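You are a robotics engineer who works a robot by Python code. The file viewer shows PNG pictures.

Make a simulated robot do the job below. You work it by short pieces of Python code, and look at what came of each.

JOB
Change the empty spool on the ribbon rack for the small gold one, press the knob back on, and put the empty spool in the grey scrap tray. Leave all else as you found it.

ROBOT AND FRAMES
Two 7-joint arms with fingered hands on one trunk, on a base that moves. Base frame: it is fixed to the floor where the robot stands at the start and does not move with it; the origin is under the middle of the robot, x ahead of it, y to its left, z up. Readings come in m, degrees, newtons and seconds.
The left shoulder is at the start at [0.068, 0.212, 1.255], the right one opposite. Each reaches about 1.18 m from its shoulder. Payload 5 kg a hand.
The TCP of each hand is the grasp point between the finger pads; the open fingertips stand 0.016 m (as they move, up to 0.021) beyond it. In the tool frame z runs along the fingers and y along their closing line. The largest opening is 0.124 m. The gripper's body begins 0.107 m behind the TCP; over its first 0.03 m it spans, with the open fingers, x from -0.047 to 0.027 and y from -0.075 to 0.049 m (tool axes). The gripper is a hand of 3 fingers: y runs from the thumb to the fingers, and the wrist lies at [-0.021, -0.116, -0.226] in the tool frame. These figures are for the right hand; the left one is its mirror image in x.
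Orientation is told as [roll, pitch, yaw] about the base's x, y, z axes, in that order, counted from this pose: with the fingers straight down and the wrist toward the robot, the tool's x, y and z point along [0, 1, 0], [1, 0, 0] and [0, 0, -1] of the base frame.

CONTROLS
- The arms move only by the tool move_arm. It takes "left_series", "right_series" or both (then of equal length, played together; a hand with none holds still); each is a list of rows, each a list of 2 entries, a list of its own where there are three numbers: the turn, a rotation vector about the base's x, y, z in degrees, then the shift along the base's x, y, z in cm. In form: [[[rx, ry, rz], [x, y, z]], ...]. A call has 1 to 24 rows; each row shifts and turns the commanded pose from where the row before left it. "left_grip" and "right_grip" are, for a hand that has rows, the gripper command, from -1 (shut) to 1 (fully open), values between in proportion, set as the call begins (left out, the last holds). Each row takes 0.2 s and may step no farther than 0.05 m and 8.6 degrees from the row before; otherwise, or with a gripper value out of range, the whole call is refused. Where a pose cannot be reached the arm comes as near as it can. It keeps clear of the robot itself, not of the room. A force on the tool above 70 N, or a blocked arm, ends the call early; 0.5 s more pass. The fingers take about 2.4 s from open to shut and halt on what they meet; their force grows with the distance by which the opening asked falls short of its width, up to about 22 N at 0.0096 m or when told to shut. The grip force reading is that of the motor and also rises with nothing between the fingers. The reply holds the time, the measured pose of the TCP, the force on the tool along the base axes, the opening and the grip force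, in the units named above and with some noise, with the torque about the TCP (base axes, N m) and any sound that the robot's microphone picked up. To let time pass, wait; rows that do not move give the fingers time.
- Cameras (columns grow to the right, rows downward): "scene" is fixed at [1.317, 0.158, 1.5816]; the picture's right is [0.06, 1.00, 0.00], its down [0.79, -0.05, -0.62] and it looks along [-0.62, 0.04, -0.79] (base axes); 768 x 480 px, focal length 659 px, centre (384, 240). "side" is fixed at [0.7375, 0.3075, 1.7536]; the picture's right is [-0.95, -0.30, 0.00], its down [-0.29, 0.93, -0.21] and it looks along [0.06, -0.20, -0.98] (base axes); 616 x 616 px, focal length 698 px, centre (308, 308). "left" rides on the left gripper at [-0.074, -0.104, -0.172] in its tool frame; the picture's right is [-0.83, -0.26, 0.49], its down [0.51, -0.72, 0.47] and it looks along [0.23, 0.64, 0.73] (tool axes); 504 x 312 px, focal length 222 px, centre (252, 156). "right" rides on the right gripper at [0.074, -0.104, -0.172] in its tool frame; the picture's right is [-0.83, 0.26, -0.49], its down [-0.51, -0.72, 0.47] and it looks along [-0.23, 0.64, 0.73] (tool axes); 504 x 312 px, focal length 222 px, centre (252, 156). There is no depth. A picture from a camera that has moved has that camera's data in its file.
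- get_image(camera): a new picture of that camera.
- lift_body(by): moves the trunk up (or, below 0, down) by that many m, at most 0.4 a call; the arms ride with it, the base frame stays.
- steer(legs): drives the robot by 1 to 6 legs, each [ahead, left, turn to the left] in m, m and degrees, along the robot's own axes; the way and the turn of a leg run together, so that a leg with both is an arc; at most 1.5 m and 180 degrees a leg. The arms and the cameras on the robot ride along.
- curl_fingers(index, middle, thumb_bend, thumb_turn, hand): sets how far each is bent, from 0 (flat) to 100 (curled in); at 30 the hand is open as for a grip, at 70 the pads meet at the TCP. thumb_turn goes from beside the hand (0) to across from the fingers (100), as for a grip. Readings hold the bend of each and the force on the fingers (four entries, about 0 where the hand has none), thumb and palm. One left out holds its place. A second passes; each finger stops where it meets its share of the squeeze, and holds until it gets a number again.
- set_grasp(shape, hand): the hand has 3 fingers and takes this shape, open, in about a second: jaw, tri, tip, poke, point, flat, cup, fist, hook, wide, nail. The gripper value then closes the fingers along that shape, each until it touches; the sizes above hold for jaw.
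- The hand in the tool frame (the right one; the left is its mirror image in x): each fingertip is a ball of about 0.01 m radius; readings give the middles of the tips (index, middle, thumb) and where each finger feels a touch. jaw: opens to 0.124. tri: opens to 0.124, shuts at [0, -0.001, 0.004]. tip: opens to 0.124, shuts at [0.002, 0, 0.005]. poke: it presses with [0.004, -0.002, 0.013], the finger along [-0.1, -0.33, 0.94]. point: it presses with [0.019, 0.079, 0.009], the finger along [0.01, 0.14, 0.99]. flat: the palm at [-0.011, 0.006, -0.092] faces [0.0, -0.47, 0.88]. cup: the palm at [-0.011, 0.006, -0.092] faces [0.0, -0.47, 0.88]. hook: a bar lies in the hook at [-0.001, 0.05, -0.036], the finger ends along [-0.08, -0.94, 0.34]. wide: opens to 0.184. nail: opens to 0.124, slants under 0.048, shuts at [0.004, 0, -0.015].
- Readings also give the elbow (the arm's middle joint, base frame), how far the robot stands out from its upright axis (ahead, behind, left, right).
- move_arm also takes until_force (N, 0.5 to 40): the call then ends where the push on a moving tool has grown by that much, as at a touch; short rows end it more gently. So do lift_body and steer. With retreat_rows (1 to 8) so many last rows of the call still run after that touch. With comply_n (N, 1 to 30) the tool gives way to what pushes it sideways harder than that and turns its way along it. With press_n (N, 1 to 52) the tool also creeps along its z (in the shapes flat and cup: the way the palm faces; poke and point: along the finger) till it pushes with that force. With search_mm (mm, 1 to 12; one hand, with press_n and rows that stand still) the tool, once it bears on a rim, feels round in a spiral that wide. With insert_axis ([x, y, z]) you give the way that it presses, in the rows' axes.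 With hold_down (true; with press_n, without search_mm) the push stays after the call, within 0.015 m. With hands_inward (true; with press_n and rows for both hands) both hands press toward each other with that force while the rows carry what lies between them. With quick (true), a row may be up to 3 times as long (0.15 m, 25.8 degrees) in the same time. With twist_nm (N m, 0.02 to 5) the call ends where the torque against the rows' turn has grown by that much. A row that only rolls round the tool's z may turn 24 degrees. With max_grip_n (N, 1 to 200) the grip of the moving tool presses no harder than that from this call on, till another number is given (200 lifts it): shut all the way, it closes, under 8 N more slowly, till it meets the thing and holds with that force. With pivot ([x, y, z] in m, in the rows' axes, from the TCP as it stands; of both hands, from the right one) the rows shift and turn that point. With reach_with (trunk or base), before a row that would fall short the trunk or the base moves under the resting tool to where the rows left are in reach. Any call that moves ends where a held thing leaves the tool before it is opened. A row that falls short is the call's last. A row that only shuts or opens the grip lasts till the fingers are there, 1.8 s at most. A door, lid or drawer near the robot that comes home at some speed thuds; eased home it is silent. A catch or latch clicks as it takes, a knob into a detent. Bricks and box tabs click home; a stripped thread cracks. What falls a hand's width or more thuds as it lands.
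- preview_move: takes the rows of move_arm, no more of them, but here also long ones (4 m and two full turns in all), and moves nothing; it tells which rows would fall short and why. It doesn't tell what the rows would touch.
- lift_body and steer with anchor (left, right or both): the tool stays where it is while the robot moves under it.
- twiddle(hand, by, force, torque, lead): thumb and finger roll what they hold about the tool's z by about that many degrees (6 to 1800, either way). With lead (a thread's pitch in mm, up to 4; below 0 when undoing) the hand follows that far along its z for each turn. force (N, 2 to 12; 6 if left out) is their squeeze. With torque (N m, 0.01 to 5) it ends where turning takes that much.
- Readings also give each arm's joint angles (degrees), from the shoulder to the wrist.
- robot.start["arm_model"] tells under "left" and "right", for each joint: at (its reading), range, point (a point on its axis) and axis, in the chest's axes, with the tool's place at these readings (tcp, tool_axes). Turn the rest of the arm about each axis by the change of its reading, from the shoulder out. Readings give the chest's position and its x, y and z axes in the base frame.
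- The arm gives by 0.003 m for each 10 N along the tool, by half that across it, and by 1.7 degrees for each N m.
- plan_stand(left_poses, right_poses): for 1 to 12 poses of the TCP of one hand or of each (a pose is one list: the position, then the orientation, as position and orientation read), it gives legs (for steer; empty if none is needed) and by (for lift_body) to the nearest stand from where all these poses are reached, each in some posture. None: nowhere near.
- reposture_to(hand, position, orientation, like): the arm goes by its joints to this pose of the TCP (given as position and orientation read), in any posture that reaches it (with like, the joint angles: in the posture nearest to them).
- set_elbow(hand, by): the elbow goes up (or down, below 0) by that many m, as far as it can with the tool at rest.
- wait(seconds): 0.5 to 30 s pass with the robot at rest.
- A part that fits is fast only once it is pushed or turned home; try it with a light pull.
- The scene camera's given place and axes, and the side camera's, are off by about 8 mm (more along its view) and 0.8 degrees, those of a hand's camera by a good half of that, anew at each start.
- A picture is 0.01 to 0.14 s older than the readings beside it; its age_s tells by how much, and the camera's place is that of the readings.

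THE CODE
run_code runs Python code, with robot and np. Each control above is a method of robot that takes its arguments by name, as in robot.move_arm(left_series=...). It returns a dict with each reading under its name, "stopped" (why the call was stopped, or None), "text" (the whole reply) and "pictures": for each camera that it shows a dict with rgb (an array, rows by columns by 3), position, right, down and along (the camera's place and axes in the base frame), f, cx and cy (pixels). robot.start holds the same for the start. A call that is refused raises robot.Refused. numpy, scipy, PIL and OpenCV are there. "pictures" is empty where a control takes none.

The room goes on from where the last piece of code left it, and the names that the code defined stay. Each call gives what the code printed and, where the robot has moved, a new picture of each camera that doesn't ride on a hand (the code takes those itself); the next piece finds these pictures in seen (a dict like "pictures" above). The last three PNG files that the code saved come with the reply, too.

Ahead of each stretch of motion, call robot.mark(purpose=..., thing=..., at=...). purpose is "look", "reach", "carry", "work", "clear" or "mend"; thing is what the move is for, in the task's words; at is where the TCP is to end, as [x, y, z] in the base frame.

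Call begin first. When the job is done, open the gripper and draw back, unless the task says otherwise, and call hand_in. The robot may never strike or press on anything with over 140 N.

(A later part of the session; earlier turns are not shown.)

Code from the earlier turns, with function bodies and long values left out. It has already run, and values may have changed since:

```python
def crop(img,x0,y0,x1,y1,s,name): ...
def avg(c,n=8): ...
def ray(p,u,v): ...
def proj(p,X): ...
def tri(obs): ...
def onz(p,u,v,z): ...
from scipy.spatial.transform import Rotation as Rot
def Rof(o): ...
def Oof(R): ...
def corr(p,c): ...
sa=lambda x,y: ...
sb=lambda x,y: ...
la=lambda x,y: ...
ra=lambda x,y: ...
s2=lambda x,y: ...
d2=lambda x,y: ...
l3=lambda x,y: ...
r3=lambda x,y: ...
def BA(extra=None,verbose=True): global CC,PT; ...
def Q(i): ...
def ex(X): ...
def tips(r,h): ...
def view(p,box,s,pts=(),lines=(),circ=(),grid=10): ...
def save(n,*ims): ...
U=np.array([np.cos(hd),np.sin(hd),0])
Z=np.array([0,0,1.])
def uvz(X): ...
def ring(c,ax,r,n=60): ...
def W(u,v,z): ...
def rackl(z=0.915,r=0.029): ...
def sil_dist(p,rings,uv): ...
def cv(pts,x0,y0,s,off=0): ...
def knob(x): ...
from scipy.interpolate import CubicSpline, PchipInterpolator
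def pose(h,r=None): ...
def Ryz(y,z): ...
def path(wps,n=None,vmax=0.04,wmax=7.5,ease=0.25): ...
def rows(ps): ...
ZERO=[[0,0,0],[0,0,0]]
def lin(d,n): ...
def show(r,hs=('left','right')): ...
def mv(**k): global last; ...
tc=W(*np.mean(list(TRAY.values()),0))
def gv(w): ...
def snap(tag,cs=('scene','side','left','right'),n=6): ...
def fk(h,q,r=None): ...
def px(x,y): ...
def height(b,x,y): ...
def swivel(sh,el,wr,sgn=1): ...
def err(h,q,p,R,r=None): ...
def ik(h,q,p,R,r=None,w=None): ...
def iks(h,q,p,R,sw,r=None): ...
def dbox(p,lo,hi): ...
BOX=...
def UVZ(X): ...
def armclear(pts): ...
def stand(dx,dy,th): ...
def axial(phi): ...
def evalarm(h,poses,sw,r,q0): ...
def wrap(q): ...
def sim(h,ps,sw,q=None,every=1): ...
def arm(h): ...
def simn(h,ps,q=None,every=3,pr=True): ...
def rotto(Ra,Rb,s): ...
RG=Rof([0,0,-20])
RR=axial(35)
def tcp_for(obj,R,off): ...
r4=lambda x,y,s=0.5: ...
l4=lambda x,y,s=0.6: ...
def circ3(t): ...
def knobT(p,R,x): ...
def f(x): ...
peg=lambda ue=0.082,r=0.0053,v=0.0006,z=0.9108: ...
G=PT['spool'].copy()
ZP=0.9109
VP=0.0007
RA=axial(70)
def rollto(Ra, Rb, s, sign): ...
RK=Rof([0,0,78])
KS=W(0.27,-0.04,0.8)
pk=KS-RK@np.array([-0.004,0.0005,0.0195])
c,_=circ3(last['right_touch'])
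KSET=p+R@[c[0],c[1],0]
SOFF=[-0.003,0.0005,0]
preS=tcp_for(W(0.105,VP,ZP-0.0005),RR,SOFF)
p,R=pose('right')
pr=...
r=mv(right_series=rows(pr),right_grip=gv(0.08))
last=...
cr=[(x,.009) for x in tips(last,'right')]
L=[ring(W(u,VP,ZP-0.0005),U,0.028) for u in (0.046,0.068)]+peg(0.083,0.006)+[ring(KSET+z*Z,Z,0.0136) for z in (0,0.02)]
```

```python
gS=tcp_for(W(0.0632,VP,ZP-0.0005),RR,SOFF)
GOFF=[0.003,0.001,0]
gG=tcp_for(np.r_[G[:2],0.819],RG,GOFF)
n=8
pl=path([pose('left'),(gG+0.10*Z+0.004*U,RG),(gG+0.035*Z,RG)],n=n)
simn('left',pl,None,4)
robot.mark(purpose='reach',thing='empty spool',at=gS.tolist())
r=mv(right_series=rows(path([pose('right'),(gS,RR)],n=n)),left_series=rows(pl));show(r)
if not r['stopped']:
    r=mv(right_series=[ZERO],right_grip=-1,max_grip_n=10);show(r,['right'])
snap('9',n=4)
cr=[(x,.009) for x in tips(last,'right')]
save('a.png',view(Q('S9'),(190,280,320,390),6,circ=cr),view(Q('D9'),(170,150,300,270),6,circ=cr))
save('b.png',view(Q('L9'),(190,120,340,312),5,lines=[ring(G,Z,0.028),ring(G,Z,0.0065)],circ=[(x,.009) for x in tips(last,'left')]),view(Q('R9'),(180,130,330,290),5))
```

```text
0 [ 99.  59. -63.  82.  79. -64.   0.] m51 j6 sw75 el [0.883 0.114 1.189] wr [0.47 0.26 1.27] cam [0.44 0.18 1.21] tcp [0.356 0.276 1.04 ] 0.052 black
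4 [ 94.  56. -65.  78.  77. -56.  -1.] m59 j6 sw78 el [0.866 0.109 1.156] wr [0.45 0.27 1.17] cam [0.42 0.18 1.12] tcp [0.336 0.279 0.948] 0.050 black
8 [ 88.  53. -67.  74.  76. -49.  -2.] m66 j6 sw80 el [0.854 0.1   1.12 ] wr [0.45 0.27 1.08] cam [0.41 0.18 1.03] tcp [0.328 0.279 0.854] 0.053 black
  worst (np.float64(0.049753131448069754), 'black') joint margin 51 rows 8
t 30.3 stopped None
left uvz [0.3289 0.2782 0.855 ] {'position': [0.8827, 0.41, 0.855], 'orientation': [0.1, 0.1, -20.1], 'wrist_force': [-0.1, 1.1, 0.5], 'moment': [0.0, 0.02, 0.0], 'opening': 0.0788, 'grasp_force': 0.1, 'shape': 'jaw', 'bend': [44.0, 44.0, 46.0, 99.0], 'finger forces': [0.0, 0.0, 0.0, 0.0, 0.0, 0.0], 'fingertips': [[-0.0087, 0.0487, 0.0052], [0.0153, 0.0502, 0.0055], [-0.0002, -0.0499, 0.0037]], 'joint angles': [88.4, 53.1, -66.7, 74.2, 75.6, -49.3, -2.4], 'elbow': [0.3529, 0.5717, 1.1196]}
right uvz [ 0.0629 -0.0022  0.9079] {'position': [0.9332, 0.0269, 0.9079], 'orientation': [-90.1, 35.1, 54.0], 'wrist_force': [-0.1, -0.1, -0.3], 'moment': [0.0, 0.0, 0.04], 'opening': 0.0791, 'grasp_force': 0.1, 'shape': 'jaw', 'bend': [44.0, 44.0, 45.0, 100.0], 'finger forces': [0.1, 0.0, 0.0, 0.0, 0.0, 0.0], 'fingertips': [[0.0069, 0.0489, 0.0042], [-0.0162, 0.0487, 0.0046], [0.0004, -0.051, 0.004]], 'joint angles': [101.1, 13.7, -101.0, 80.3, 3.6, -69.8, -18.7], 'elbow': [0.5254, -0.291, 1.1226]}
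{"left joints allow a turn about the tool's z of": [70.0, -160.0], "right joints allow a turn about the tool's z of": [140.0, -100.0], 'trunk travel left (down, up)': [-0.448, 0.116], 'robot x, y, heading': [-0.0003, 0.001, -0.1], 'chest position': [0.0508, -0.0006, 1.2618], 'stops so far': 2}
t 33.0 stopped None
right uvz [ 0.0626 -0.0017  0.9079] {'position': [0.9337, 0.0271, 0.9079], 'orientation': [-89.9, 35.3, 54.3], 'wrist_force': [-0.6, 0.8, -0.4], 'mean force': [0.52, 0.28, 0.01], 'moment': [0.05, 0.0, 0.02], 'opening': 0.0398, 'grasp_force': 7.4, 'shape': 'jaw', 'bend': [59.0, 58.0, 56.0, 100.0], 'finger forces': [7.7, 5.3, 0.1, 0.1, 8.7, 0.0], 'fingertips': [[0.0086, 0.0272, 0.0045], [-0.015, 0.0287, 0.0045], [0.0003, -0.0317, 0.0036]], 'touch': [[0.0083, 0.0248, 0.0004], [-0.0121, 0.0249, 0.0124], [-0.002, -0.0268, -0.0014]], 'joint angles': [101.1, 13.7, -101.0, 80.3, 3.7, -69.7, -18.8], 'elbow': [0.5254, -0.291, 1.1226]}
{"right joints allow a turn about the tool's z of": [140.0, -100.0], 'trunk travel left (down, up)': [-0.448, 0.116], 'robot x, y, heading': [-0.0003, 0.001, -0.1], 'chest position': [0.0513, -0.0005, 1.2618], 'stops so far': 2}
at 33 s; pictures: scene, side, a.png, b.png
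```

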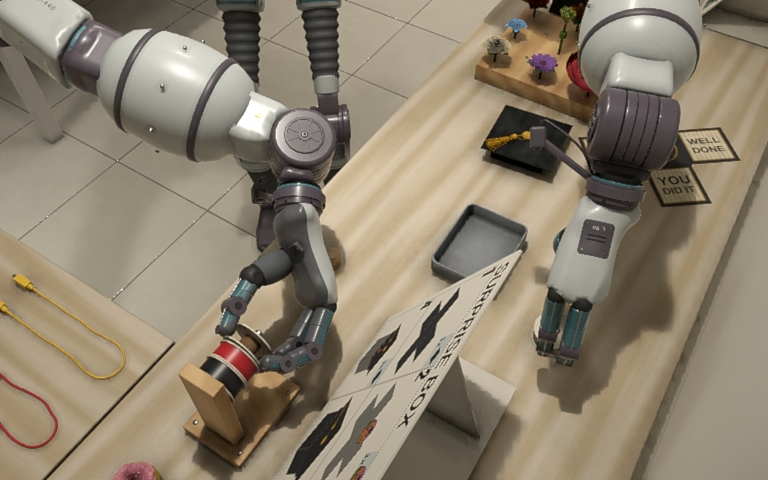

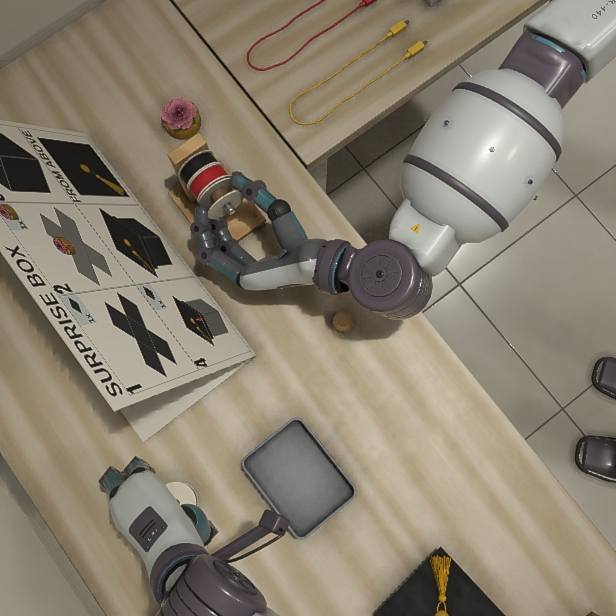

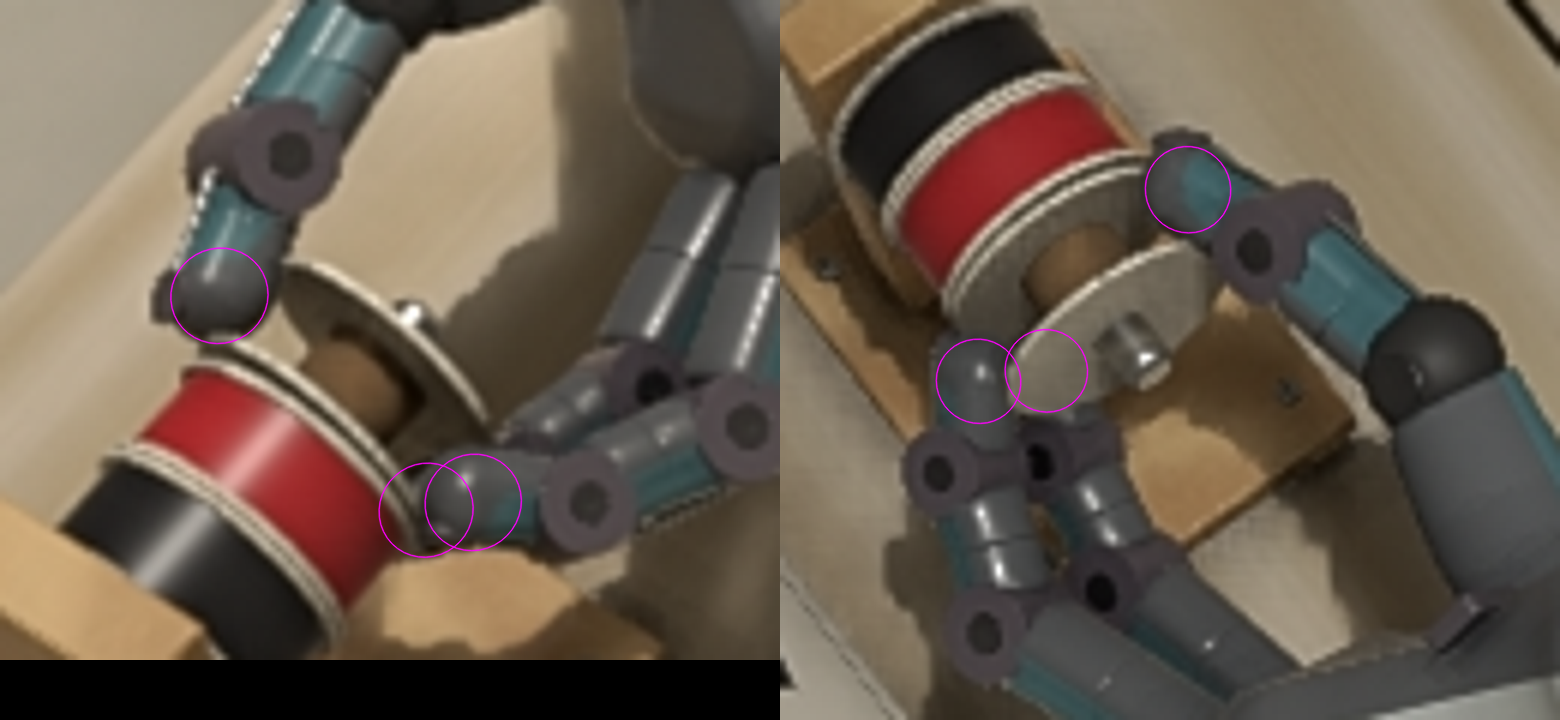

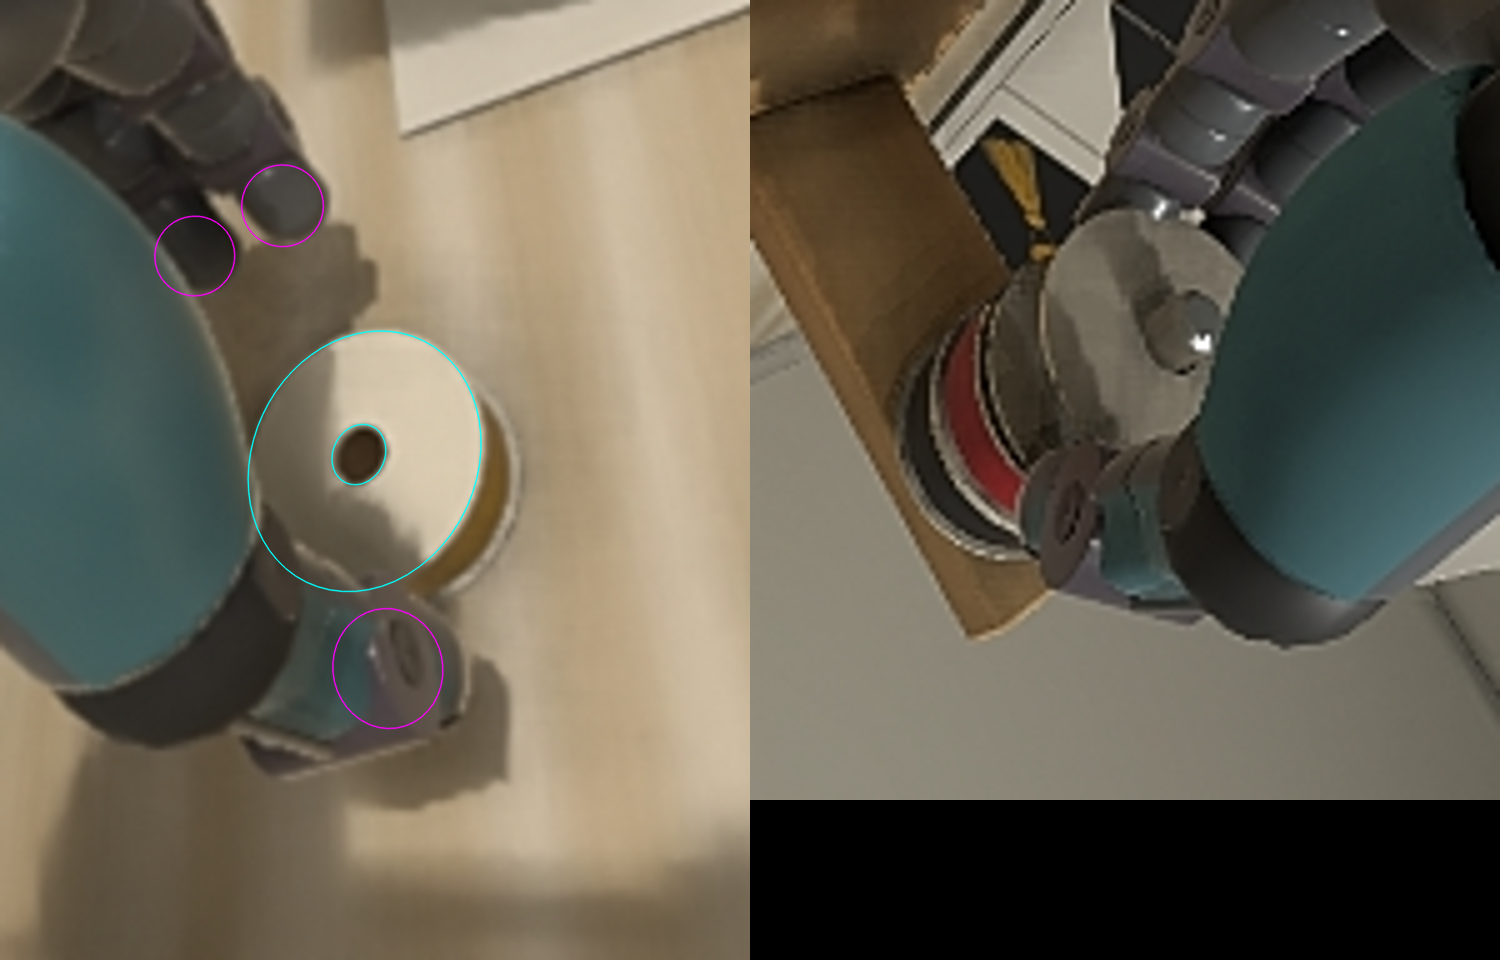

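```python
p,R=pose('right')
robot.mark(purpose='work',thing='empty spool',at=(p+0.05*U).tolist())
r=mv(right_series=[[[0,0,0],(U*d).tolist()] for d in (0.3,0.5,0.5,0.5,0.5,0.5,0.5,0.5,0.5,0.5)],until_force=8);show(r,['right'])
snap('10',['scene','side','right'],n=4)
cr=[(x,.009) for x in tips(last,'right')]
L=peg(0.083,0.006)+[ring(W(u,VP,ZP-0.0005),U,0.028) for u in (0.046,)]
save('a.png',view(Q('S10'),(190,260,340,390),5,lines=L),view(Q('D10'),(170,150,320,290),5,lines=L))
save('b.png',view(Q('R10'),(180,130,330,290),5,lines=L))
```

```text
t 36.1 stopped None
right uvz [ 0.1104 -0.0013  0.9082] {'position': [0.8953, 0.0555, 0.9082], 'orientation': [-90.0, 35.2, 54.1], 'wrist_force': [-0.3, 0.1, 0.4], 'moment': [-0.01, -0.02, -0.02], 'opening': 0.0382, 'grasp_force': 7.3, 'shape': 'jaw', 'bend': [59.0, 59.0, 57.0, 100.0], 'finger forces': [7.4, 6.4, 0.1, 0.0, 8.1, 0.1], 'fingertips': [[0.0084, 0.0259, 0.0049], [-0.0152, 0.0269, 0.0048], [0.0, -0.0319, 0.0031]], 'touch': [[0.0075, 0.0239, 0.0017], [-0.0116, 0.0244, 0.0137], [-0.0026, -0.0284, -0.002]], 'joint angles': [100.0, 12.3, -101.2, 84.1, 2.9, -75.1, -18.0], 'elbow': [0.5251, -0.2817, 1.1177]}
{"right joints allow a turn about the tool's z of": [160.0, -110.0], 'trunk travel left (down, up)': [-0.448, 0.116], 'robot x, y, heading': [-0.0003, 0.001, -0.1], 'chest position': [0.0509, -0.0002, 1.2647], 'stops so far': 2}
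at 36 s; pictures: scene, side, a.png, b.png
```

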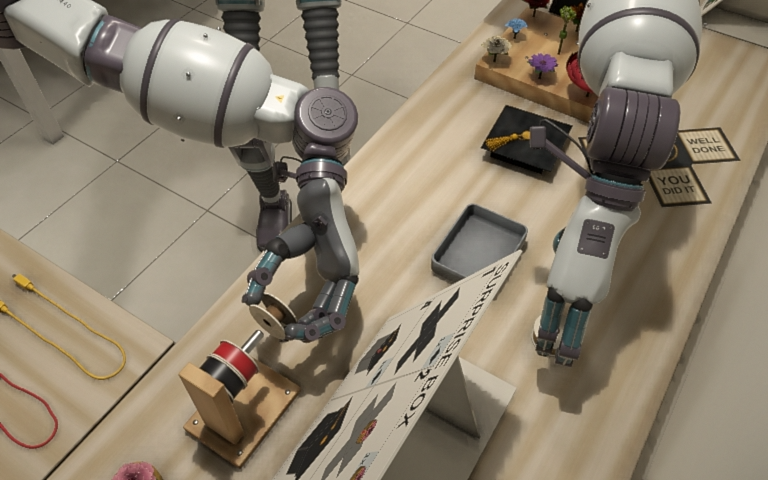

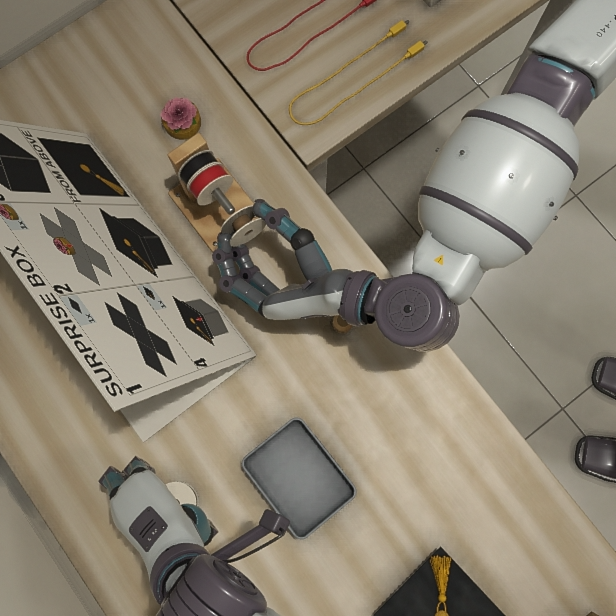

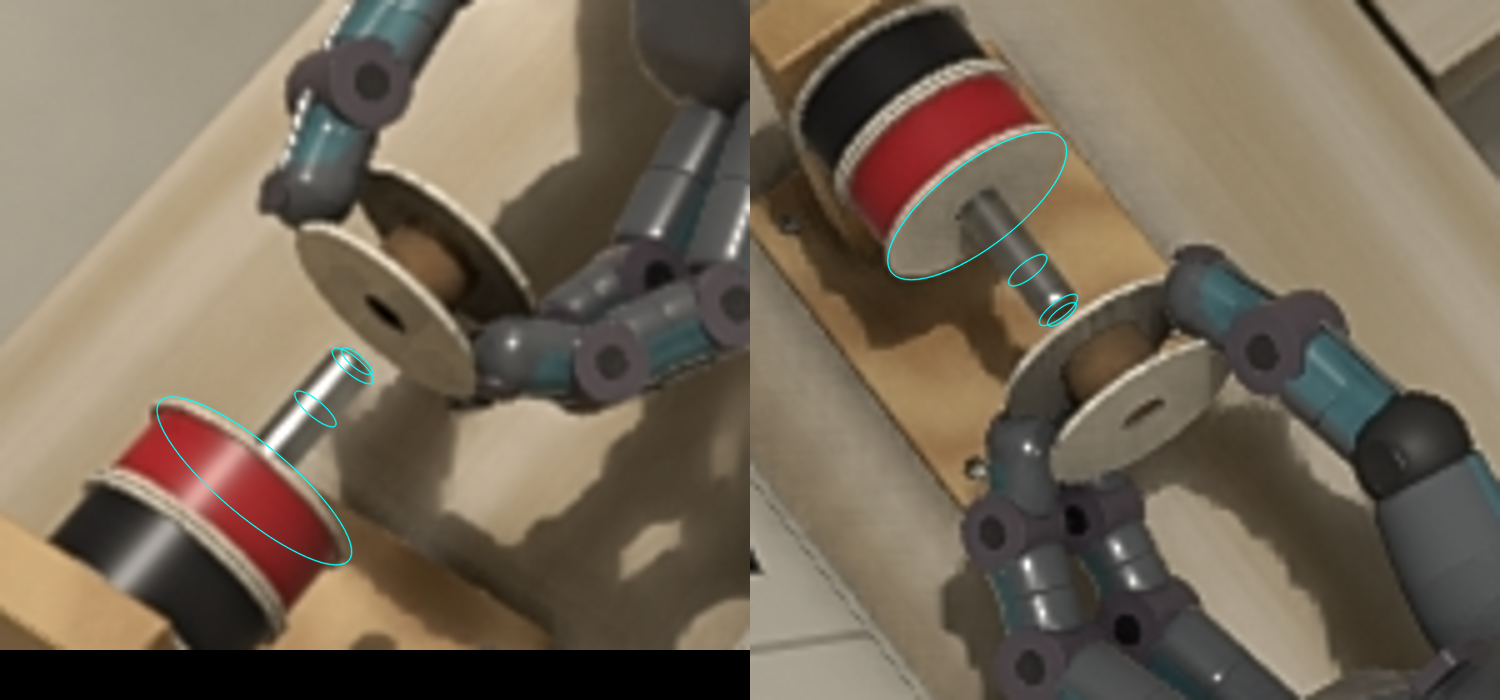

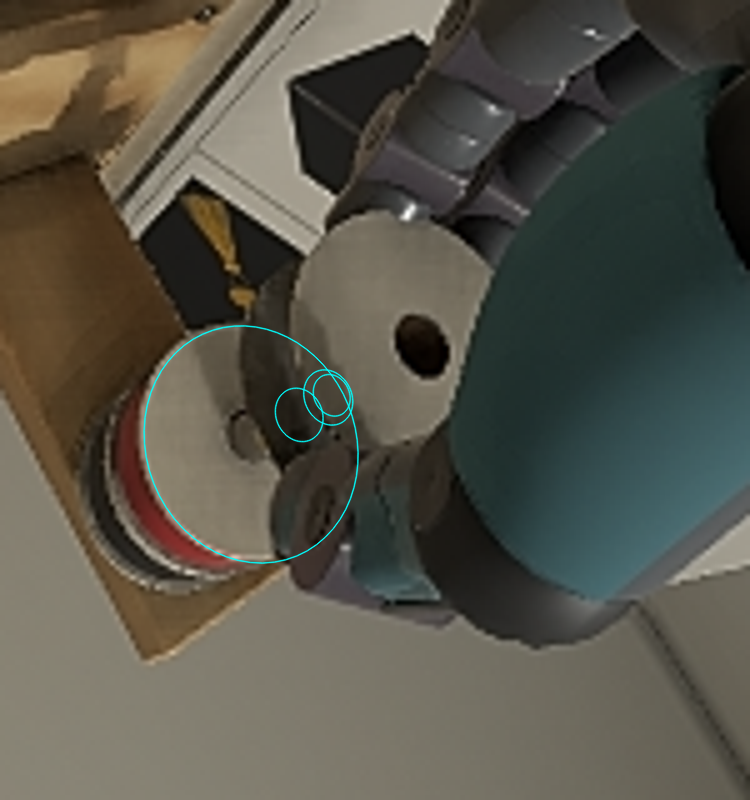

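```python
p,R=pose('right')
PARK=W(0.15,-0.26,0.93);RP=Rof([0,0,15])
pr=path([(p,R),(W(0.155,-0.03,0.925),rotto(R,RP,0.1)),(W(0.17,-0.17,0.945),rotto(R,RP,0.65)),(PARK,RP)],wmax=8,ease=0.2)
q=simn('right',pr,None,3)
for yk in (-36,-15,144):
    print('tray',yk);RT=Rof([0,0,yk])
    simn('right',path([(PARK,RP),(W(0.33,-0.02,0.95),rotto(RP,RT,0.6)),(tc+0.06*Z,RT),(tc,RT)]),q,5)
# view of the peg from the waiting place
cam=dict(position=PARK+RP@[0.074,-0.104,-0.172],right=RP@[-0.83,0.26,-0.49],down=RP@[-0.51,-0.72,0.47],along=RP@[-0.23,0.64,0.73],f=222,cx=252,cy=156)
print(proj(cam,[W(0.083,0,ZP),W(0.12,0,ZP),W(0,0,ZP)]))
```

```text
0 [ 100.   12. -101.   84.    3.  -75.  -18.] m35 j2 sw91 el [ 0.214 -0.491  1.12 ] wr [ 0.34 -0.08  0.99] cam [ 0.28 -0.13  0.91] tcp [ 0.11  -0.001  0.908] 0.137 table
3 [ 99.  14. -97.  91.   5. -83. -14.] m32 j6 sw87 el [ 0.21  -0.501  1.115] wr [ 0.37 -0.1   1.02] cam [ 0.33 -0.14  0.93] tcp [ 0.149 -0.026  0.923] 0.170 table
6 [ 95.  17. -87.  99.  12. -90.  -1.] m25 j6 sw77 el [ 0.204 -0.532  1.094] wr [ 0.38 -0.12  1.08] cam [ 0.37 -0.15  0.98] tcp [ 0.179 -0.071  0.936] 0.220 tab2
9 [ 91.  24. -76. 107.  19. -93.  11.] m22 j6 sw70 el [ 0.193 -0.593  1.071] wr [ 0.34 -0.18  1.13] cam [ 0.37 -0.18  1.02] tcp [ 0.176 -0.129  0.943] 0.194 tab2
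12 [ 84.  31. -64. 112.  27. -92.  23.] m23 j6 sw64 el [ 0.192 -0.665  1.047] wr [ 0.29 -0.25  1.16] cam [ 0.34 -0.22  1.07] tcp [ 0.168 -0.184  0.945] 0.173 tab2
15 [ 76.  39. -53. 116.  36. -86.  35.] m28 j4 sw60 el [ 0.204 -0.747  1.024] wr [ 0.23 -0.33  1.16] cam [ 0.3  -0.27  1.1 ] tcp [ 0.157 -0.237  0.936] 0.161 tab2
18 [ 72.  43. -48. 116.  41. -82.  40.] m28 j4 sw60 el [ 0.214 -0.784  1.017] wr [ 0.21 -0.36  1.16] cam [ 0.27 -0.29  1.1 ] tcp [ 0.15 -0.26  0.93] 0.161 tab2
  worst (np.float64(0.1373601654027266), 'table') joint margin 22 rows 18
tray -36
0 [ 72.  43. -48. 116.  41. -82.  40.] m28 j4 sw60 el [ 0.214 -0.784  1.017] wr [ 0.21 -0.36  1.16] cam [ 0.27 -0.29  1.1 ] tcp [ 0.15 -0.26  0.93] 0.161 tab2
5 [ 76.  30. -53. 115.  30. -95.  53.] m20 j6 sw54 el [ 0.219 -0.676  0.997] wr [ 0.28 -0.27  1.17] cam [ 0.34 -0.19  1.12] tcp [ 0.212 -0.18   0.944] 0.150 tab2
10 [  81.    4.  -61.   99.   15. -112.   75.] m3 j6 sw48 el [ 0.294 -0.469  0.996] wr [ 0.43 -0.09  1.18] cam [0.45 0.01 1.12] tcp [ 0.327 -0.025  0.95 ] 0.206 tab2
15 [  84.  -21.  -63.   60.    6. -109.   93.] m2 j2 sw43 el [ 0.435 -0.317  1.04 ] wr [0.52 0.11 1.11] cam [0.5  0.21 1.06] tcp [0.399 0.134 0.889] 0.178 table
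19 [  81.  -21.  -66.   55.    4. -103.   95.] m2 j2 sw43 el [ 0.448 -0.324  1.019] wr [0.52 0.11 1.05] cam [0.5  0.21 1.  ] tcp [0.4   0.134 0.824] 0.143 table
  worst (np.float64(0.1434066916330889), 'table') joint margin 1 rows 19
tray -15
0 [ 72.  43. -48. 116.  41. -82.  40.] m28 j4 sw60 el [ 0.214 -0.784  1.017] wr [ 0.21 -0.36  1.16] cam [ 0.27 -0.29  1.1 ] tcp [ 0.15 -0.26  0.93] 0.161 tab2
5 [ 76.  31. -53. 115.  32. -92.  50.] m23 j6 sw55 el [ 0.217 -0.682  0.999] wr [ 0.28 -0.28  1.17] cam [ 0.34 -0.2   1.12] tcp [ 0.212 -0.18   0.944] 0.150 tab2
10 [  81.    7.  -61.  102.   19. -105.   66.] m10 j6 sw49 el [ 0.279 -0.49   0.998] wr [ 0.41 -0.11  1.18] cam [ 0.45 -0.02  1.12] tcp [ 0.327 -0.025  0.95 ] 0.195 tab2
15 [  83.  -15.  -66.   69.   10. -100.   78.] m8 j2 sw47 el [ 0.395 -0.349  1.025] wr [0.5  0.07 1.11] cam [0.52 0.17 1.06] tcp [0.399 0.134 0.889] 0.176 table
19 [ 80. -15. -68.  66.   8. -94.  80.] m8 j2 sw47 el [ 0.407 -0.358  1.002] wr [0.5  0.07 1.05] cam [0.52 0.17 1.  ] tcp [0.4   0.134 0.824] 0.142 table
  worst (np.float64(0.14169171464722752), 'table') joint margin 8 rows 19
tray 144
0 [ 72.  43. -48. 116.  41. -82.  40.] m28 j4 sw60 el [ 0.214 -0.784  1.017] wr [ 0.21 -0.36  1.16] cam [ 0.27 -0.29  1.1 ] tcp [ 0.15 -0.26  0.93] 0.161 tab2
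5 [ 75.  39. -50. 114.  47. -79.  29.] m30 j4 sw59 el [ 0.208 -0.746  1.018] wr [ 0.22 -0.33  1.16] cam [ 0.3  -0.28  1.11] tcp [ 0.186 -0.214  0.939] 0.158 tab2
10 [ 82.  26. -56. 102.  64. -75.  -3.] m40 j6 sw56 el [ 0.206 -0.631  1.028] wr [ 0.23 -0.21  1.17] cam [ 0.32 -0.22  1.12] tcp [ 0.269 -0.103  0.949] 0.165 tab2
15 [ 89.  10. -60.  81.  82. -80. -40.] m33 j2 sw54 el [ 0.242 -0.489  1.056] wr [ 0.25 -0.06  1.17] cam [ 0.32 -0.12  1.12] tcp [0.345 0.003 0.949] 0.210 tab2
20 [ 98. -16. -63.  35.  92. -93. -89.] m7 j2 sw55 el [ 0.365 -0.316  1.137] wr [0.27 0.12 1.14] cam [0.3  0.02 1.09] tcp [0.392 0.112 0.915] 0.256 table
25 [ 8194.  1299.  3470.  2181. -2366. -5657.  8702.] m-8530 j7 sw-62 el [ 0.488 -0.259  1.133] wr [0.29 0.13 1.06] cam [0.3  0.06 1.  ] tcp [0.4   0.134 0.827] 0.206 table
26 [ 8200.  1293.  3464.  2164. -2357. -5665.  8706.] m-8534 j7 sw127 el [ 0.434 -0.271  1.165] wr [0.29 0.13 1.06] cam [0.3  0.06 1.  ] tcp [0.4   0.134 0.824] 0.205 table
  worst (np.float64(0.15430297986852243), 'table') joint margin -10676 rows 26
[[230.445   42.976 ]
 [209.0543  37.064 ]
 [270.098   53.9354]]
at 36 s; pictures: none, as the robot has not moved
```

```python
PARK=W(0.15,-0.26,0.92);RP=Rof([0,0,12])
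pr=path([(p,R),(W(0.155,-0.03,0.925),rotto(R,RP,0.1)),(W(0.17,-0.17,0.94),rotto(R,RP,0.65)),(PARK,RP)],wmax=8,ease=0.2)
n=len(pr)-1
gG=tcp_for(np.r_[G[:2],0.8192],RG,GOFF)
rl=[ZERO]*(n-7)+rows(path([pose('left'),(gG,RG)],n=7))
robot.mark(purpose='carry',thing='empty spool',at=PARK.tolist())
r=mv(right_series=rows(pr),left_series=rl);show(r);arm('left')
if not r['stopped']:
    robot.mark(purpose='reach',thing='small gold spool',at=gG.tolist())
    r=mv(left_series=[ZERO],left_grip=-1,max_grip_n=16);show(r,['left'])
snap('11',n=4)
cl=[(x,.009) for x in tips(last,'left')]
save('a.png',view(Q('L11'),(200,130,330,290),6,lines=[ring(G,Z,0.028),ring(G,Z,0.0065)],circ=cl),view(Q('R11'),(190,0,310,110),7,lines=peg(0.083,0.006)))
save('b.png',view(Q('S11'),(220,310,290,380),11,lines=peg(0.083,0.006)),view(Q('D11'),(190,170,260,240),11,lines=peg(0.083,0.006)))
```

```text
t 40.1 stopped None
left uvz [0.3274 0.2785 0.8171] {'position': [0.8841, 0.4094, 0.8171], 'orientation': [0.1, 0.1, -20.1], 'wrist_force': [0.1, 0.5, 0.3], 'moment': [0.03, 0.03, 0.01], 'opening': 0.0788, 'grasp_force': 0.1, 'shape': 'jaw', 'bend': [44.0, 44.0, 46.0, 99.0], 'finger forces': [0.0, 0.0, 0.1, 0.1, 0.0, 0.0], 'fingertips': [[-0.0087, 0.0487, 0.0052], [0.0153, 0.0502, 0.0055], [-0.0002, -0.0499, 0.0037]], 'joint angles': [85.8, 51.6, -66.7, 71.7, 75.3, -46.6, -3.9], 'elbow': [0.3554, 0.5677, 1.104]}
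right uvz [ 0.1498 -0.2597  0.9196] {'position': [0.7116, -0.1304, 0.9196], 'orientation': [0.2, 0.0, 11.8], 'wrist_force': [-0.4, -0.6, 0.1], 'moment': [0.01, 0.0, 0.01], 'opening': 0.0373, 'grasp_force': 7.3, 'shape': 'jaw', 'bend': [60.0, 59.0, 56.0, 100.0], 'finger forces': [8.3, 7.0, 0.0, 0.1, 9.6, 0.0], 'fingertips': [[0.0084, 0.0259, 0.0049], [-0.0152, 0.0269, 0.0048], [0.0003, -0.0334, 0.004]], 'touch': [[0.0072, 0.0231, 0.0033], [-0.0105, 0.0238, 0.0139], [-0.002, -0.0277, -0.0019]], 'joint angles': [71.0, 42.1, -48.0, 116.4, 38.2, -82.9, 42.7], 'elbow': [0.3486, -0.5122, 1.0104]}
{"left joints allow a turn about the tool's z of": [70.0, -160.0], "right joints allow a turn about the tool's z of": [50.0, -220.0], 'trunk travel left (down, up)': [-0.448, 0.116], 'robot x, y, heading': [-0.0003, 0.001, -0.1], 'chest position': [0.0505, 0.0002, 1.2626], 'stops so far': 2}
left swivel 80.4 elbow [0.8477 0.0947 1.1044] (np.float64(0.05738405965812185), 'black')
t 42.3 stopped None
left uvz [0.3275 0.2788 0.8171] {'position': [0.8842, 0.4097, 0.8171], 'orientation': [0.1, 0.1, -20.1], 'wrist_force': [-0.2, -0.3, -0.7], 'mean force': [-0.17, -0.14, 0.14], 'moment': [0.01, 0.0, -0.03], 'opening': 0.0471, 'grasp_force': 16.1, 'shape': 'jaw', 'bend': [56.0, 56.0, 55.0, 100.0], 'finger forces': [9.3, 5.7, 0.0, 0.0, 15.6, 0.1], 'fingertips': [[-0.0097, 0.0319, 0.0053], [0.015, 0.0321, 0.0049], [0.0, -0.0359, 0.0033]], 'touch': [[-0.0053, 0.0251, 0.0044], [0.0121, 0.0253, 0.005], [0.0008, -0.0285, 0.0041]], 'joint angles': [85.8, 51.6, -66.7, 71.7, 75.3, -46.6, -3.9], 'elbow': [0.3554, 0.5677, 1.104]}
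{"left joints allow a turn about the tool's z of": [70.0, -160.0], 'trunk travel left (down, up)': [-0.448, 0.116], 'robot x, y, heading': [-0.0003, 0.001, -0.1], 'chest position': [0.0506, 0.0003, 1.2625], 'stops so far': 2}
at 42 s; pictures: scene, side, a.png, b.png
```

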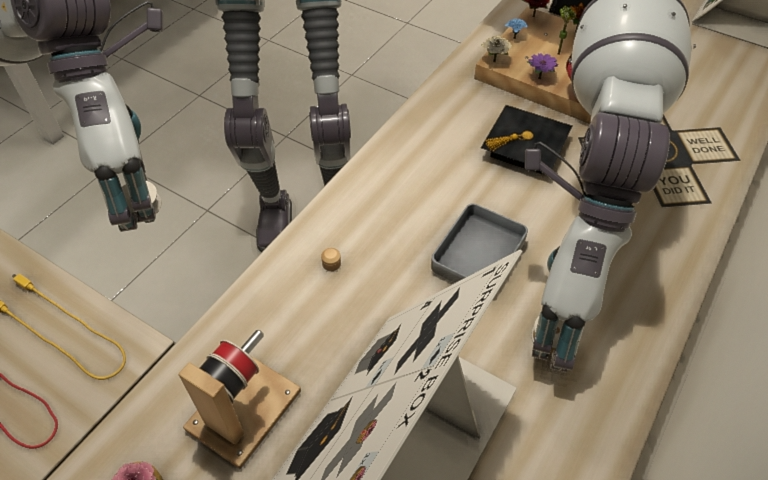

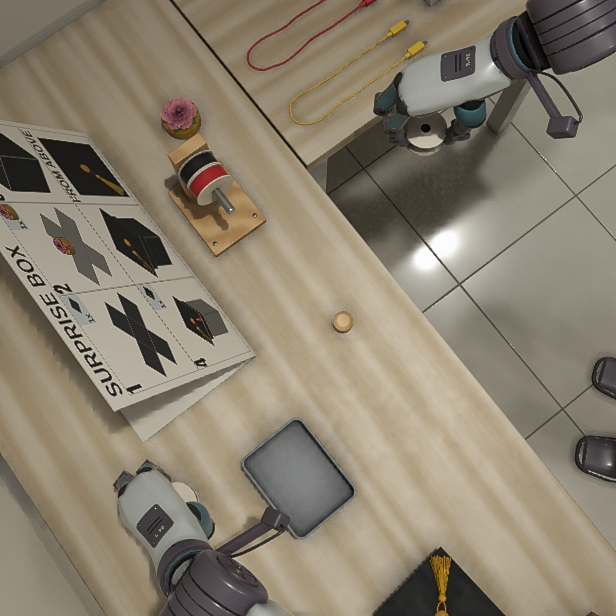

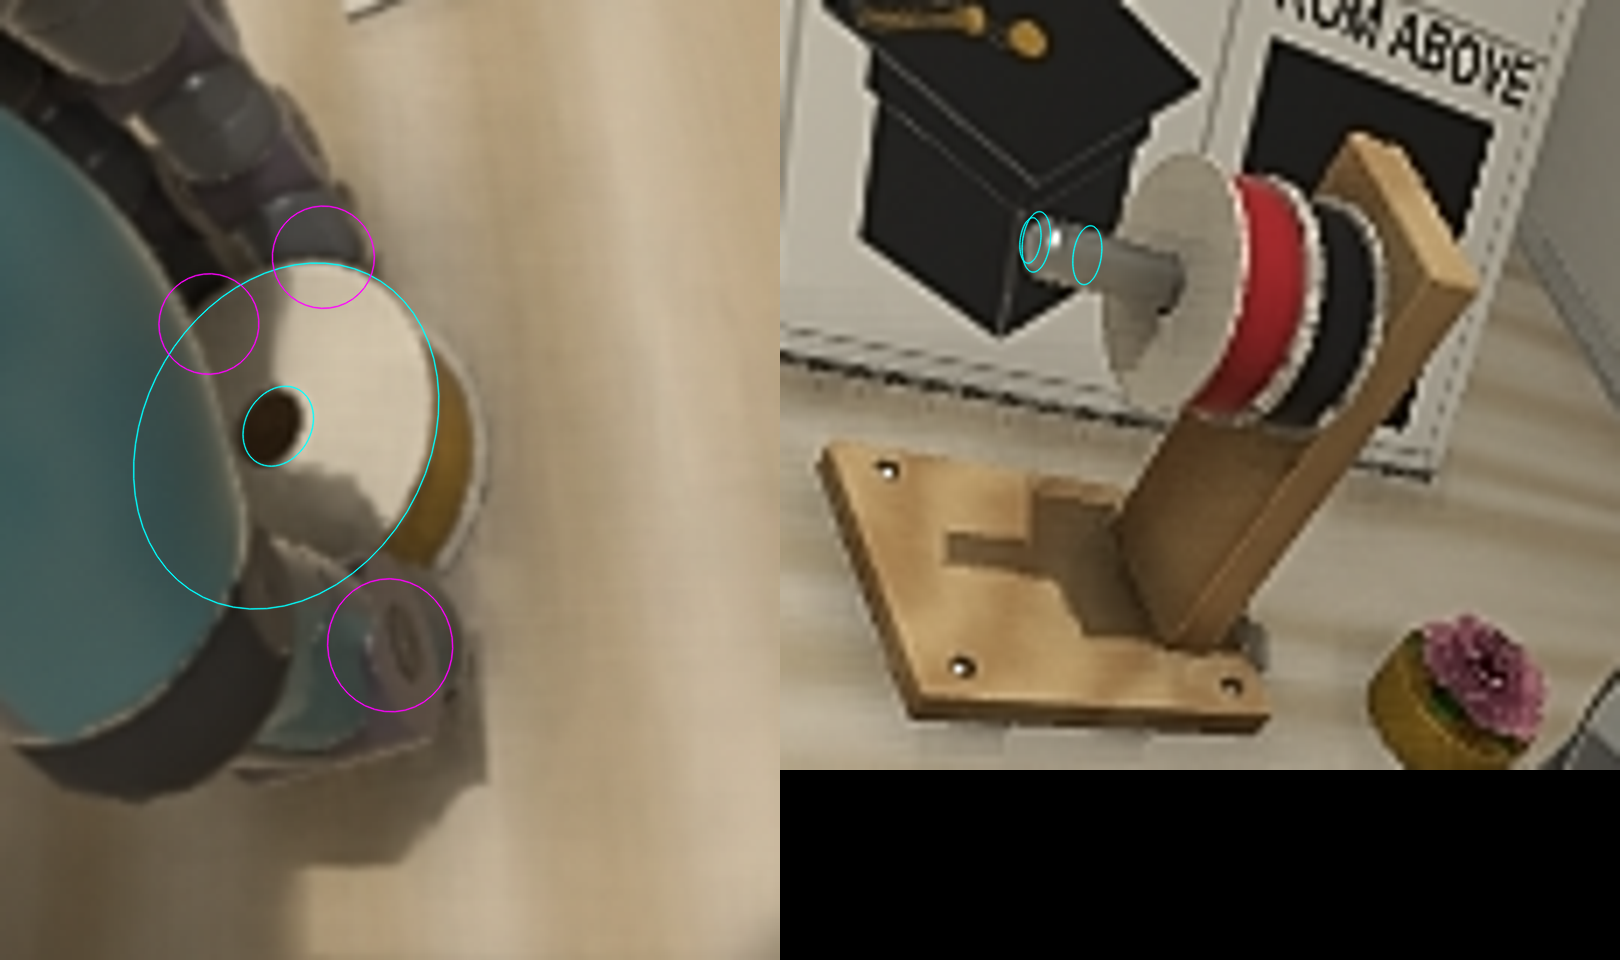

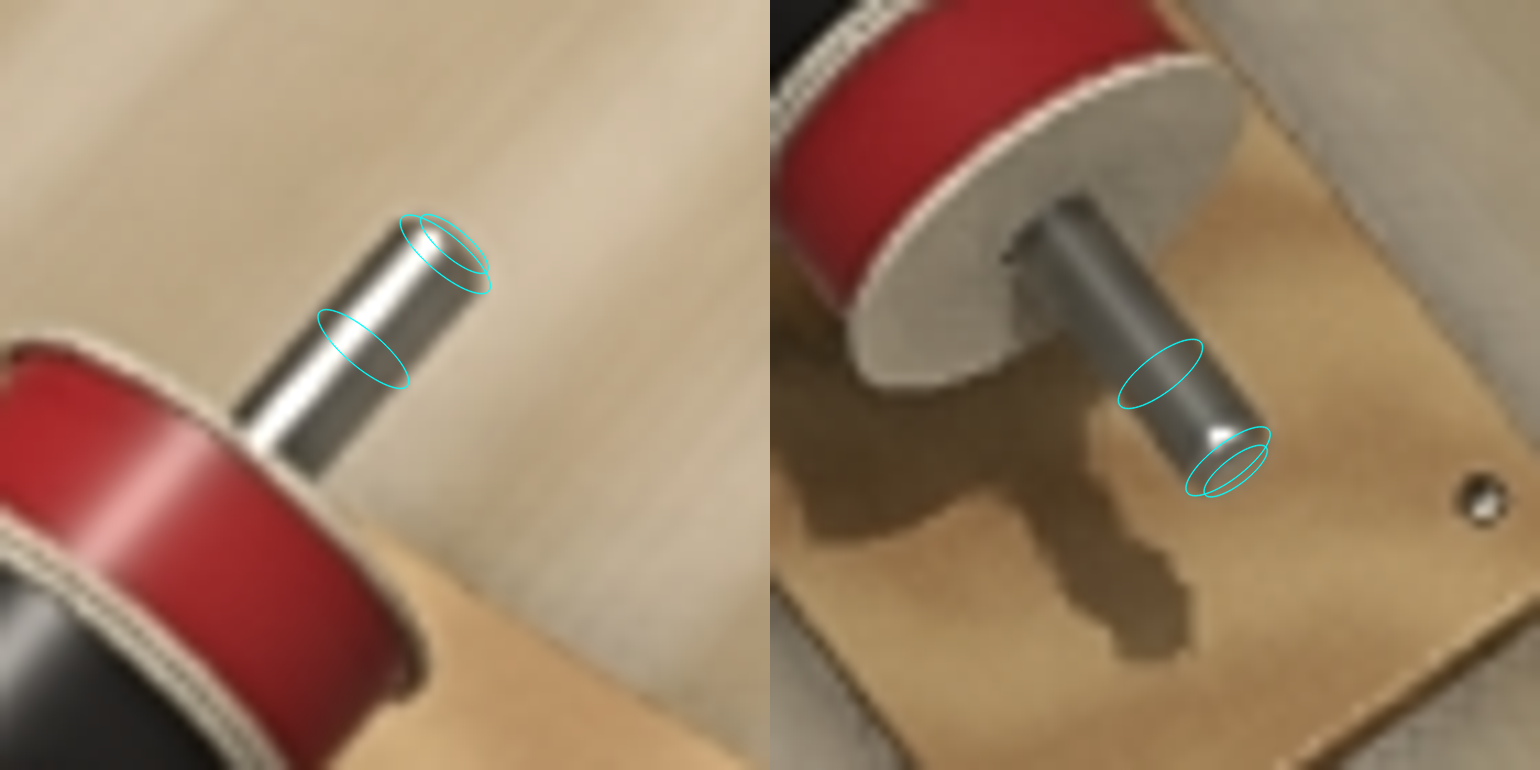

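```python
r=robot.get_image(camera='left');print([k for k in r.keys()])
def now(h,n=6):
    rs=[robot.get_image(camera='side') for _ in range(n)]
    if h+'_position' not in rs[0]: return pose(h)
    return np.mean([x[h+'_position'] for x in rs],0),Rot.from_matrix([Rof(x[h+'_orientation']) for x in rs]).mean().as_matrix()
p,R=now('left');print(p,Oof(R),'G in tool',R.T@(G-p),circ3(last['left_touch']))
o,d=ray(Q('L11'),200+272/6,130+427/6);hole=o+d*(0.822-o[2])/d[2];print('hole in tool',R.T@(hole-p))
HS=np.array([[x,y,z,r_] for x in(-0.009,0.016) for y,z,r_ in((0.055,-0.085,.014),(0.066,-0.045,.013),(0.052,-0.013,.012),(0.035,0.005,.011))]+[[0,-0.045,-0.08,.022],[0,-0.048,-0.022,.013],[0,-0.037,0.004,.011],[0.01,0.01,-0.11,.04],[0.012,-0.035,-0.14,.04],[0.015,-0.075,-0.175,.045],[0.021,-0.116,-0.226,.06],[-0.074,-0.104,-0.172,.025],[0,0,0.006,.03]])
def dsign(C):
    a=np.array([0.0838,0.803]);b=np.array([0.2337,1.0645]);t=np.clip((C[:,1:]-a)@(b-a)/((b-a)@(b-a)),0,1)
    return np.hypot(np.linalg.norm(C[:,1:]-a-t[:,None]*(b-a),axis=1),np.maximum(0,C[:,0]-0.236))
def handclear(h,ps,skip=()):
    out={}
    for i,(p,R) in enumerate(ps):
        H=HS[:,:3]*([1,1,1] if h=='left' else [-1,1,1]);C=UVZ(p+H@R.T)
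        D={'sign':dsign(C),'table':dbox(C,*BOX['table']),'tray':dbox(C,[0.33,0.083,0.8],[0.467,0.187,0.825]),'knob':dbox(C,[0.255,-0.053,0.8],[0.285,-0.023,0.825]),'rack':np.minimum(dbox(C,[-0.03,-0.045,0.8],[0.086,0.045,0.812]),dbox(C,[-0.02,-0.028,0.8],[0.046,0.028,0.944])),'cap':dbox(C,*BOX['cap'])}
        for k,v in D.items():
            m=(v-HS[:,3]).min()
            if k not in out or m<out[k][0]: out[k]=(round(float(m),3),i)
    print(out)
GH=np.array([0.0037,0.0,0.0171])
RA=axial(70)
def path2(wps,fr,Ra,rv,n=None,vmax=0.04,wmax=8,ease=0.2):
    """positions through wps; the turn is a share fr of one rotation vector"""
    ps=np.array(wps);ang=np.degrees(np.linalg.norm(rv));fr=np.array(fr,float)
    k=np.r_[0,np.cumsum(np.maximum(np.linalg.norm(np.diff(ps,axis=0),axis=1)/vmax,np.abs(np.diff(fr))*ang/wmax)+1e-6)]
    fp=PchipInterpolator(k,ps);ff=PchipInterpolator(k,fr);ss=np.linspace(0,k[-1],800)
    c=np.r_[0,np.cumsum(np.maximum(np.linalg.norm(np.diff(fp(ss),axis=0),axis=1)/vmax,np.abs(np.diff(ff(ss)))*ang/wmax)+1e-9)]
    if n is None:n=int(np.ceil(c[-1]/(1-ease)))
    t=np.linspace(0,1,2001);v=np.minimum(1,np.minimum(t,1-t)/ease);s=np.cumsum(v);s=(s-s[0])/(s[-1]-s[0])
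    sk=np.interp(np.interp(np.linspace(0,1,n+1),t,s)*c[-1],c,ss)
    return [(fp(x),Rot.from_rotvec(rv*ff(x)).as_matrix()@Ra) for x in sk]
rv=Rot.from_matrix(RA@R.T).as_rotvec();rv=rv*(1-2*np.pi/np.linalg.norm(rv))
preG=tcp_for(W(0.103,VP,ZP),RA,GH)
pl=path2([p,p+0.045*Z,W(0.345,0.17,0.93),W(0.28,0.02,0.95),W(0.18,0.0,0.92),preG],[0,0.0,0.3,0.66,0.95,1],R,rv,ease=0.12)
handclear('left',pl[2:]);q=simn('left',pl,None,3)
```

```text
['stopped', 'text', 'taken', 'pictures']
[0.8842 0.4097 0.8171] [  0.1   0.1 -20.1] G in tool [ 0.0034  0.0002 -0.0049] (array([ 0.0037, -0.001 ]), np.float64(0.027630065648019026))
hole in tool [ 0.0044  0.0004 -0.0049]
{'sign': (0.029, 7), 'table': (0.003, 0), 'tray': (0.062, 0), 'knob': (0.022, 24), 'rack': (0.038, 29), 'cap': (0.17, 14)}
0 [ 86.  52. -67.  72.  75. -47.  -4.] m68 j6 sw80 el [0.848 0.095 1.104] wr [0.44 0.27 1.04] cam [0.41 0.18 0.99] tcp [0.327 0.279 0.817] 0.057 black
3 [ 89.  53. -66.  74.  75. -50.  -2.] m65 j6 sw79 el [0.854 0.101 1.123] wr [0.44 0.27 1.09] cam [0.41 0.18 1.04] tcp [0.328 0.279 0.866] 0.053 black
6 [ 92.  57. -70.  88.  66. -54.  -8.] m56 j4 sw81 el [0.877 0.107 1.147] wr [0.44 0.19 1.14] cam [0.43 0.12 1.06] tcp [0.339 0.238 0.909] 0.037 black
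9 [ 94.  59. -74. 100.  55. -56. -17.] m44 j4 sw83 el [0.889 0.109 1.157] wr [0.45 0.12 1.14] cam [0.46 0.07 1.05] tcp [0.346 0.196 0.923] 0.030 black
12 [ 95.  58. -78. 109.  44. -59. -27.] m35 j4 sw85 el [0.886 0.11  1.161] wr [0.45 0.04 1.14] cam [0.49 0.03 1.03] tcp [0.341 0.153 0.934] 0.034 black
15 [ 97.  56. -83. 115.  34. -62. -39.] m29 j4 sw87 el [0.865 0.11  1.16 ] wr [ 0.45 -0.03  1.12] cam [ 0.49 -0.    1.02] tcp [0.322 0.1   0.943] 0.052 black
18 [ 98.  53. -90. 120.  25. -64. -52.] m24 j4 sw89 el [0.837 0.109 1.159] wr [ 0.45 -0.09  1.1 ] cam [ 0.48 -0.03  1.02] tcp [0.297 0.048 0.949] 0.078 black
21 [101.  51. -96. 121.  19. -62. -68.] m23 j4 sw92 el [0.819 0.108 1.165] wr [ 0.45 -0.12  1.08] cam [ 0.47 -0.03  1.02] tcp [0.273 0.012 0.949] 0.098 black
24 [ 104.   50. -103.  118.   14.  -55.  -85.] m26 j4 sw97 el [0.806 0.109 1.179] wr [ 0.44 -0.11  1.05] cam [ 0.44 -0.    1.03] tcp [0.243 0.002 0.939] 0.114 black
27 [ 109.   46. -111.  110.   12.  -45. -103.] m34 j4 sw103 el [0.773 0.106 1.2  ] wr [ 0.41 -0.08  1.02] cam [0.38 0.02 1.03] tcp [0.193 0.001 0.923] 0.149 flow2
30 [ 113.   39. -116.  100.   15.  -37. -114.] m31 j3 sw108 el [0.715 0.092 1.218] wr [ 0.35 -0.06  1.01] cam [0.3  0.04 1.04] tcp [0.125 0.004 0.913] 0.159 table
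31 [ 113.   38. -116.   99.   15.  -36. -115.] m31 j3 sw108 el [0.71  0.09  1.219] wr [ 0.35 -0.06  1.01] cam [0.29 0.04 1.04] tcp [0.12  0.004 0.912] 0.159 table
  worst (np.float64(0.029287084790334844), 'black') joint margin 23 rows 31
at 42 s; pictures: none, as the robot has not moved
```

```python
GH=np.array([0.0038,0.0,0.0171])
preG=tcp_for(W(0.101,VP,ZP),RA,GH)
pl=path2([p,p+0.05*Z,W(0.348,0.17,0.935),W(0.28,0.02,0.957),W(0.18,0.002,0.923),preG],[0,0.0,0.3,0.66,0.95,1],R,rv,n=24,ease=0.12)
rw=rows(pl);print(max(np.linalg.norm(x[0]) for x in rw),max(np.linalg.norm(x[1]) for x in rw))
pv=robot.preview_move(left_series=rw);print(pv['text'])
if pv['text'].startswith('every'):
    robot.mark(purpose='carry',thing='small gold spool',at=tcp_for(W(0.046,VP,ZP),RA,GH).tolist())
    r=mv(left_series=rw,quick=True);show(r);arm('left')
    CMD=(preG.copy(),RA.copy())
    snap('12',n=6)
    p,R=pose('left')
    def spoolT(p,R,x):
        c=p+R@x[:3];ax=R@np.array([x[3],x[4],1.]);ax/=np.linalg.norm(ax)
        return [ring(c,ax,0.028),ring(c-0.022*ax,ax,0.028),ring(c,ax,0.0065),ring(c-0.022*ax,ax,0.0065)]
    L=spoolT(p,R,np.r_[GH,0,0])+peg(0.083,0.006)
    save('a.png',view(Q('S12'),(225,270,325,370),8,lines=L),view(Q('D12'),(195,175,295,275),8,lines=L))
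    save('b.png',view(Q('L12'),(210,150,320,260),7,lines=L),view(Q('R12'),(170,0,260,90),9,lines=L))
```

```text
10.376605221572127 3.892775754412686
every row is in reach
left fingertips at the last pose, as now bent (base frame): [[0.908, 0.078, 0.887], [0.894, 0.059, 0.879], [0.888, 0.053, 0.948]]
t 47.7 stopped None
left uvz [0.1188 0.0037 0.9146] {'position': [0.8914, 0.0645, 0.9146], 'orientation': [-89.6, 70.0, 54.4], 'wrist_force': [0.2, -0.2, 0.4], 'moment': [0.02, 0.01, -0.01], 'opening': 0.0459, 'grasp_force': 15.8, 'shape': 'jaw', 'bend': [58.0, 55.0, 55.0, 100.0], 'finger forces': [8.2, 8.3, 0.0, 0.0, 14.4, 0.0], 'fingertips': [[-0.0084, 0.0285, 0.0042], [0.0158, 0.0319, 0.0047], [-0.0007, -0.035, 0.0024]], 'touch': [[-0.0037, 0.0238, 0.0036], [0.0125, 0.0261, 0.0048], [0.0001, -0.0273, 0.0035]], 'joint angles': [112.9, 38.0, -116.0, 98.5, 15.5, -36.0, -115.1], 'elbow': [0.4665, 0.4803, 1.22]}
right uvz [ 0.1498 -0.2594  0.9197] {'position': [0.7118, -0.1302, 0.9197], 'orientation': [0.1, -0.1, 11.8], 'wrist_force': [-0.1, 0.2, 0.3], 'moment': [-0.01, 0.0, 0.01], 'opening': 0.038, 'grasp_force': 6.8, 'shape': 'jaw', 'bend': [59.0, 59.0, 57.0, 100.0], 'finger forces': [8.6, 7.8, 0.0, 0.1, 8.9, 0.0], 'fingertips': [[0.0075, 0.0255, 0.0041], [-0.0152, 0.0269, 0.0048], [-0.0008, -0.0332, 0.0039]], 'touch': [[0.0067, 0.024, 0.0026], [-0.0111, 0.0243, 0.0147], [-0.002, -0.0276, -0.0012]], 'joint angles': [70.9, 42.1, -48.2, 116.3, 38.1, -82.8, 42.7], 'elbow': [0.35, -0.5119, 1.0085]}
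{"left joints allow a turn about the tool's z of": [140.0, -310.0], 'trunk travel left (down, up)': [-0.448, 0.116], 'robot x, y, heading': [-0.0003, 0.001, -0.1], 'chest position': [0.0497, 0.0001, 1.2641], 'stops so far': 2}
left swivel 108.1 elbow [0.7099 0.0891 1.22  ] (np.float64(0.16042769978428412), 'table')
at 48 s; pictures: scene, side, a.png, b.png
```

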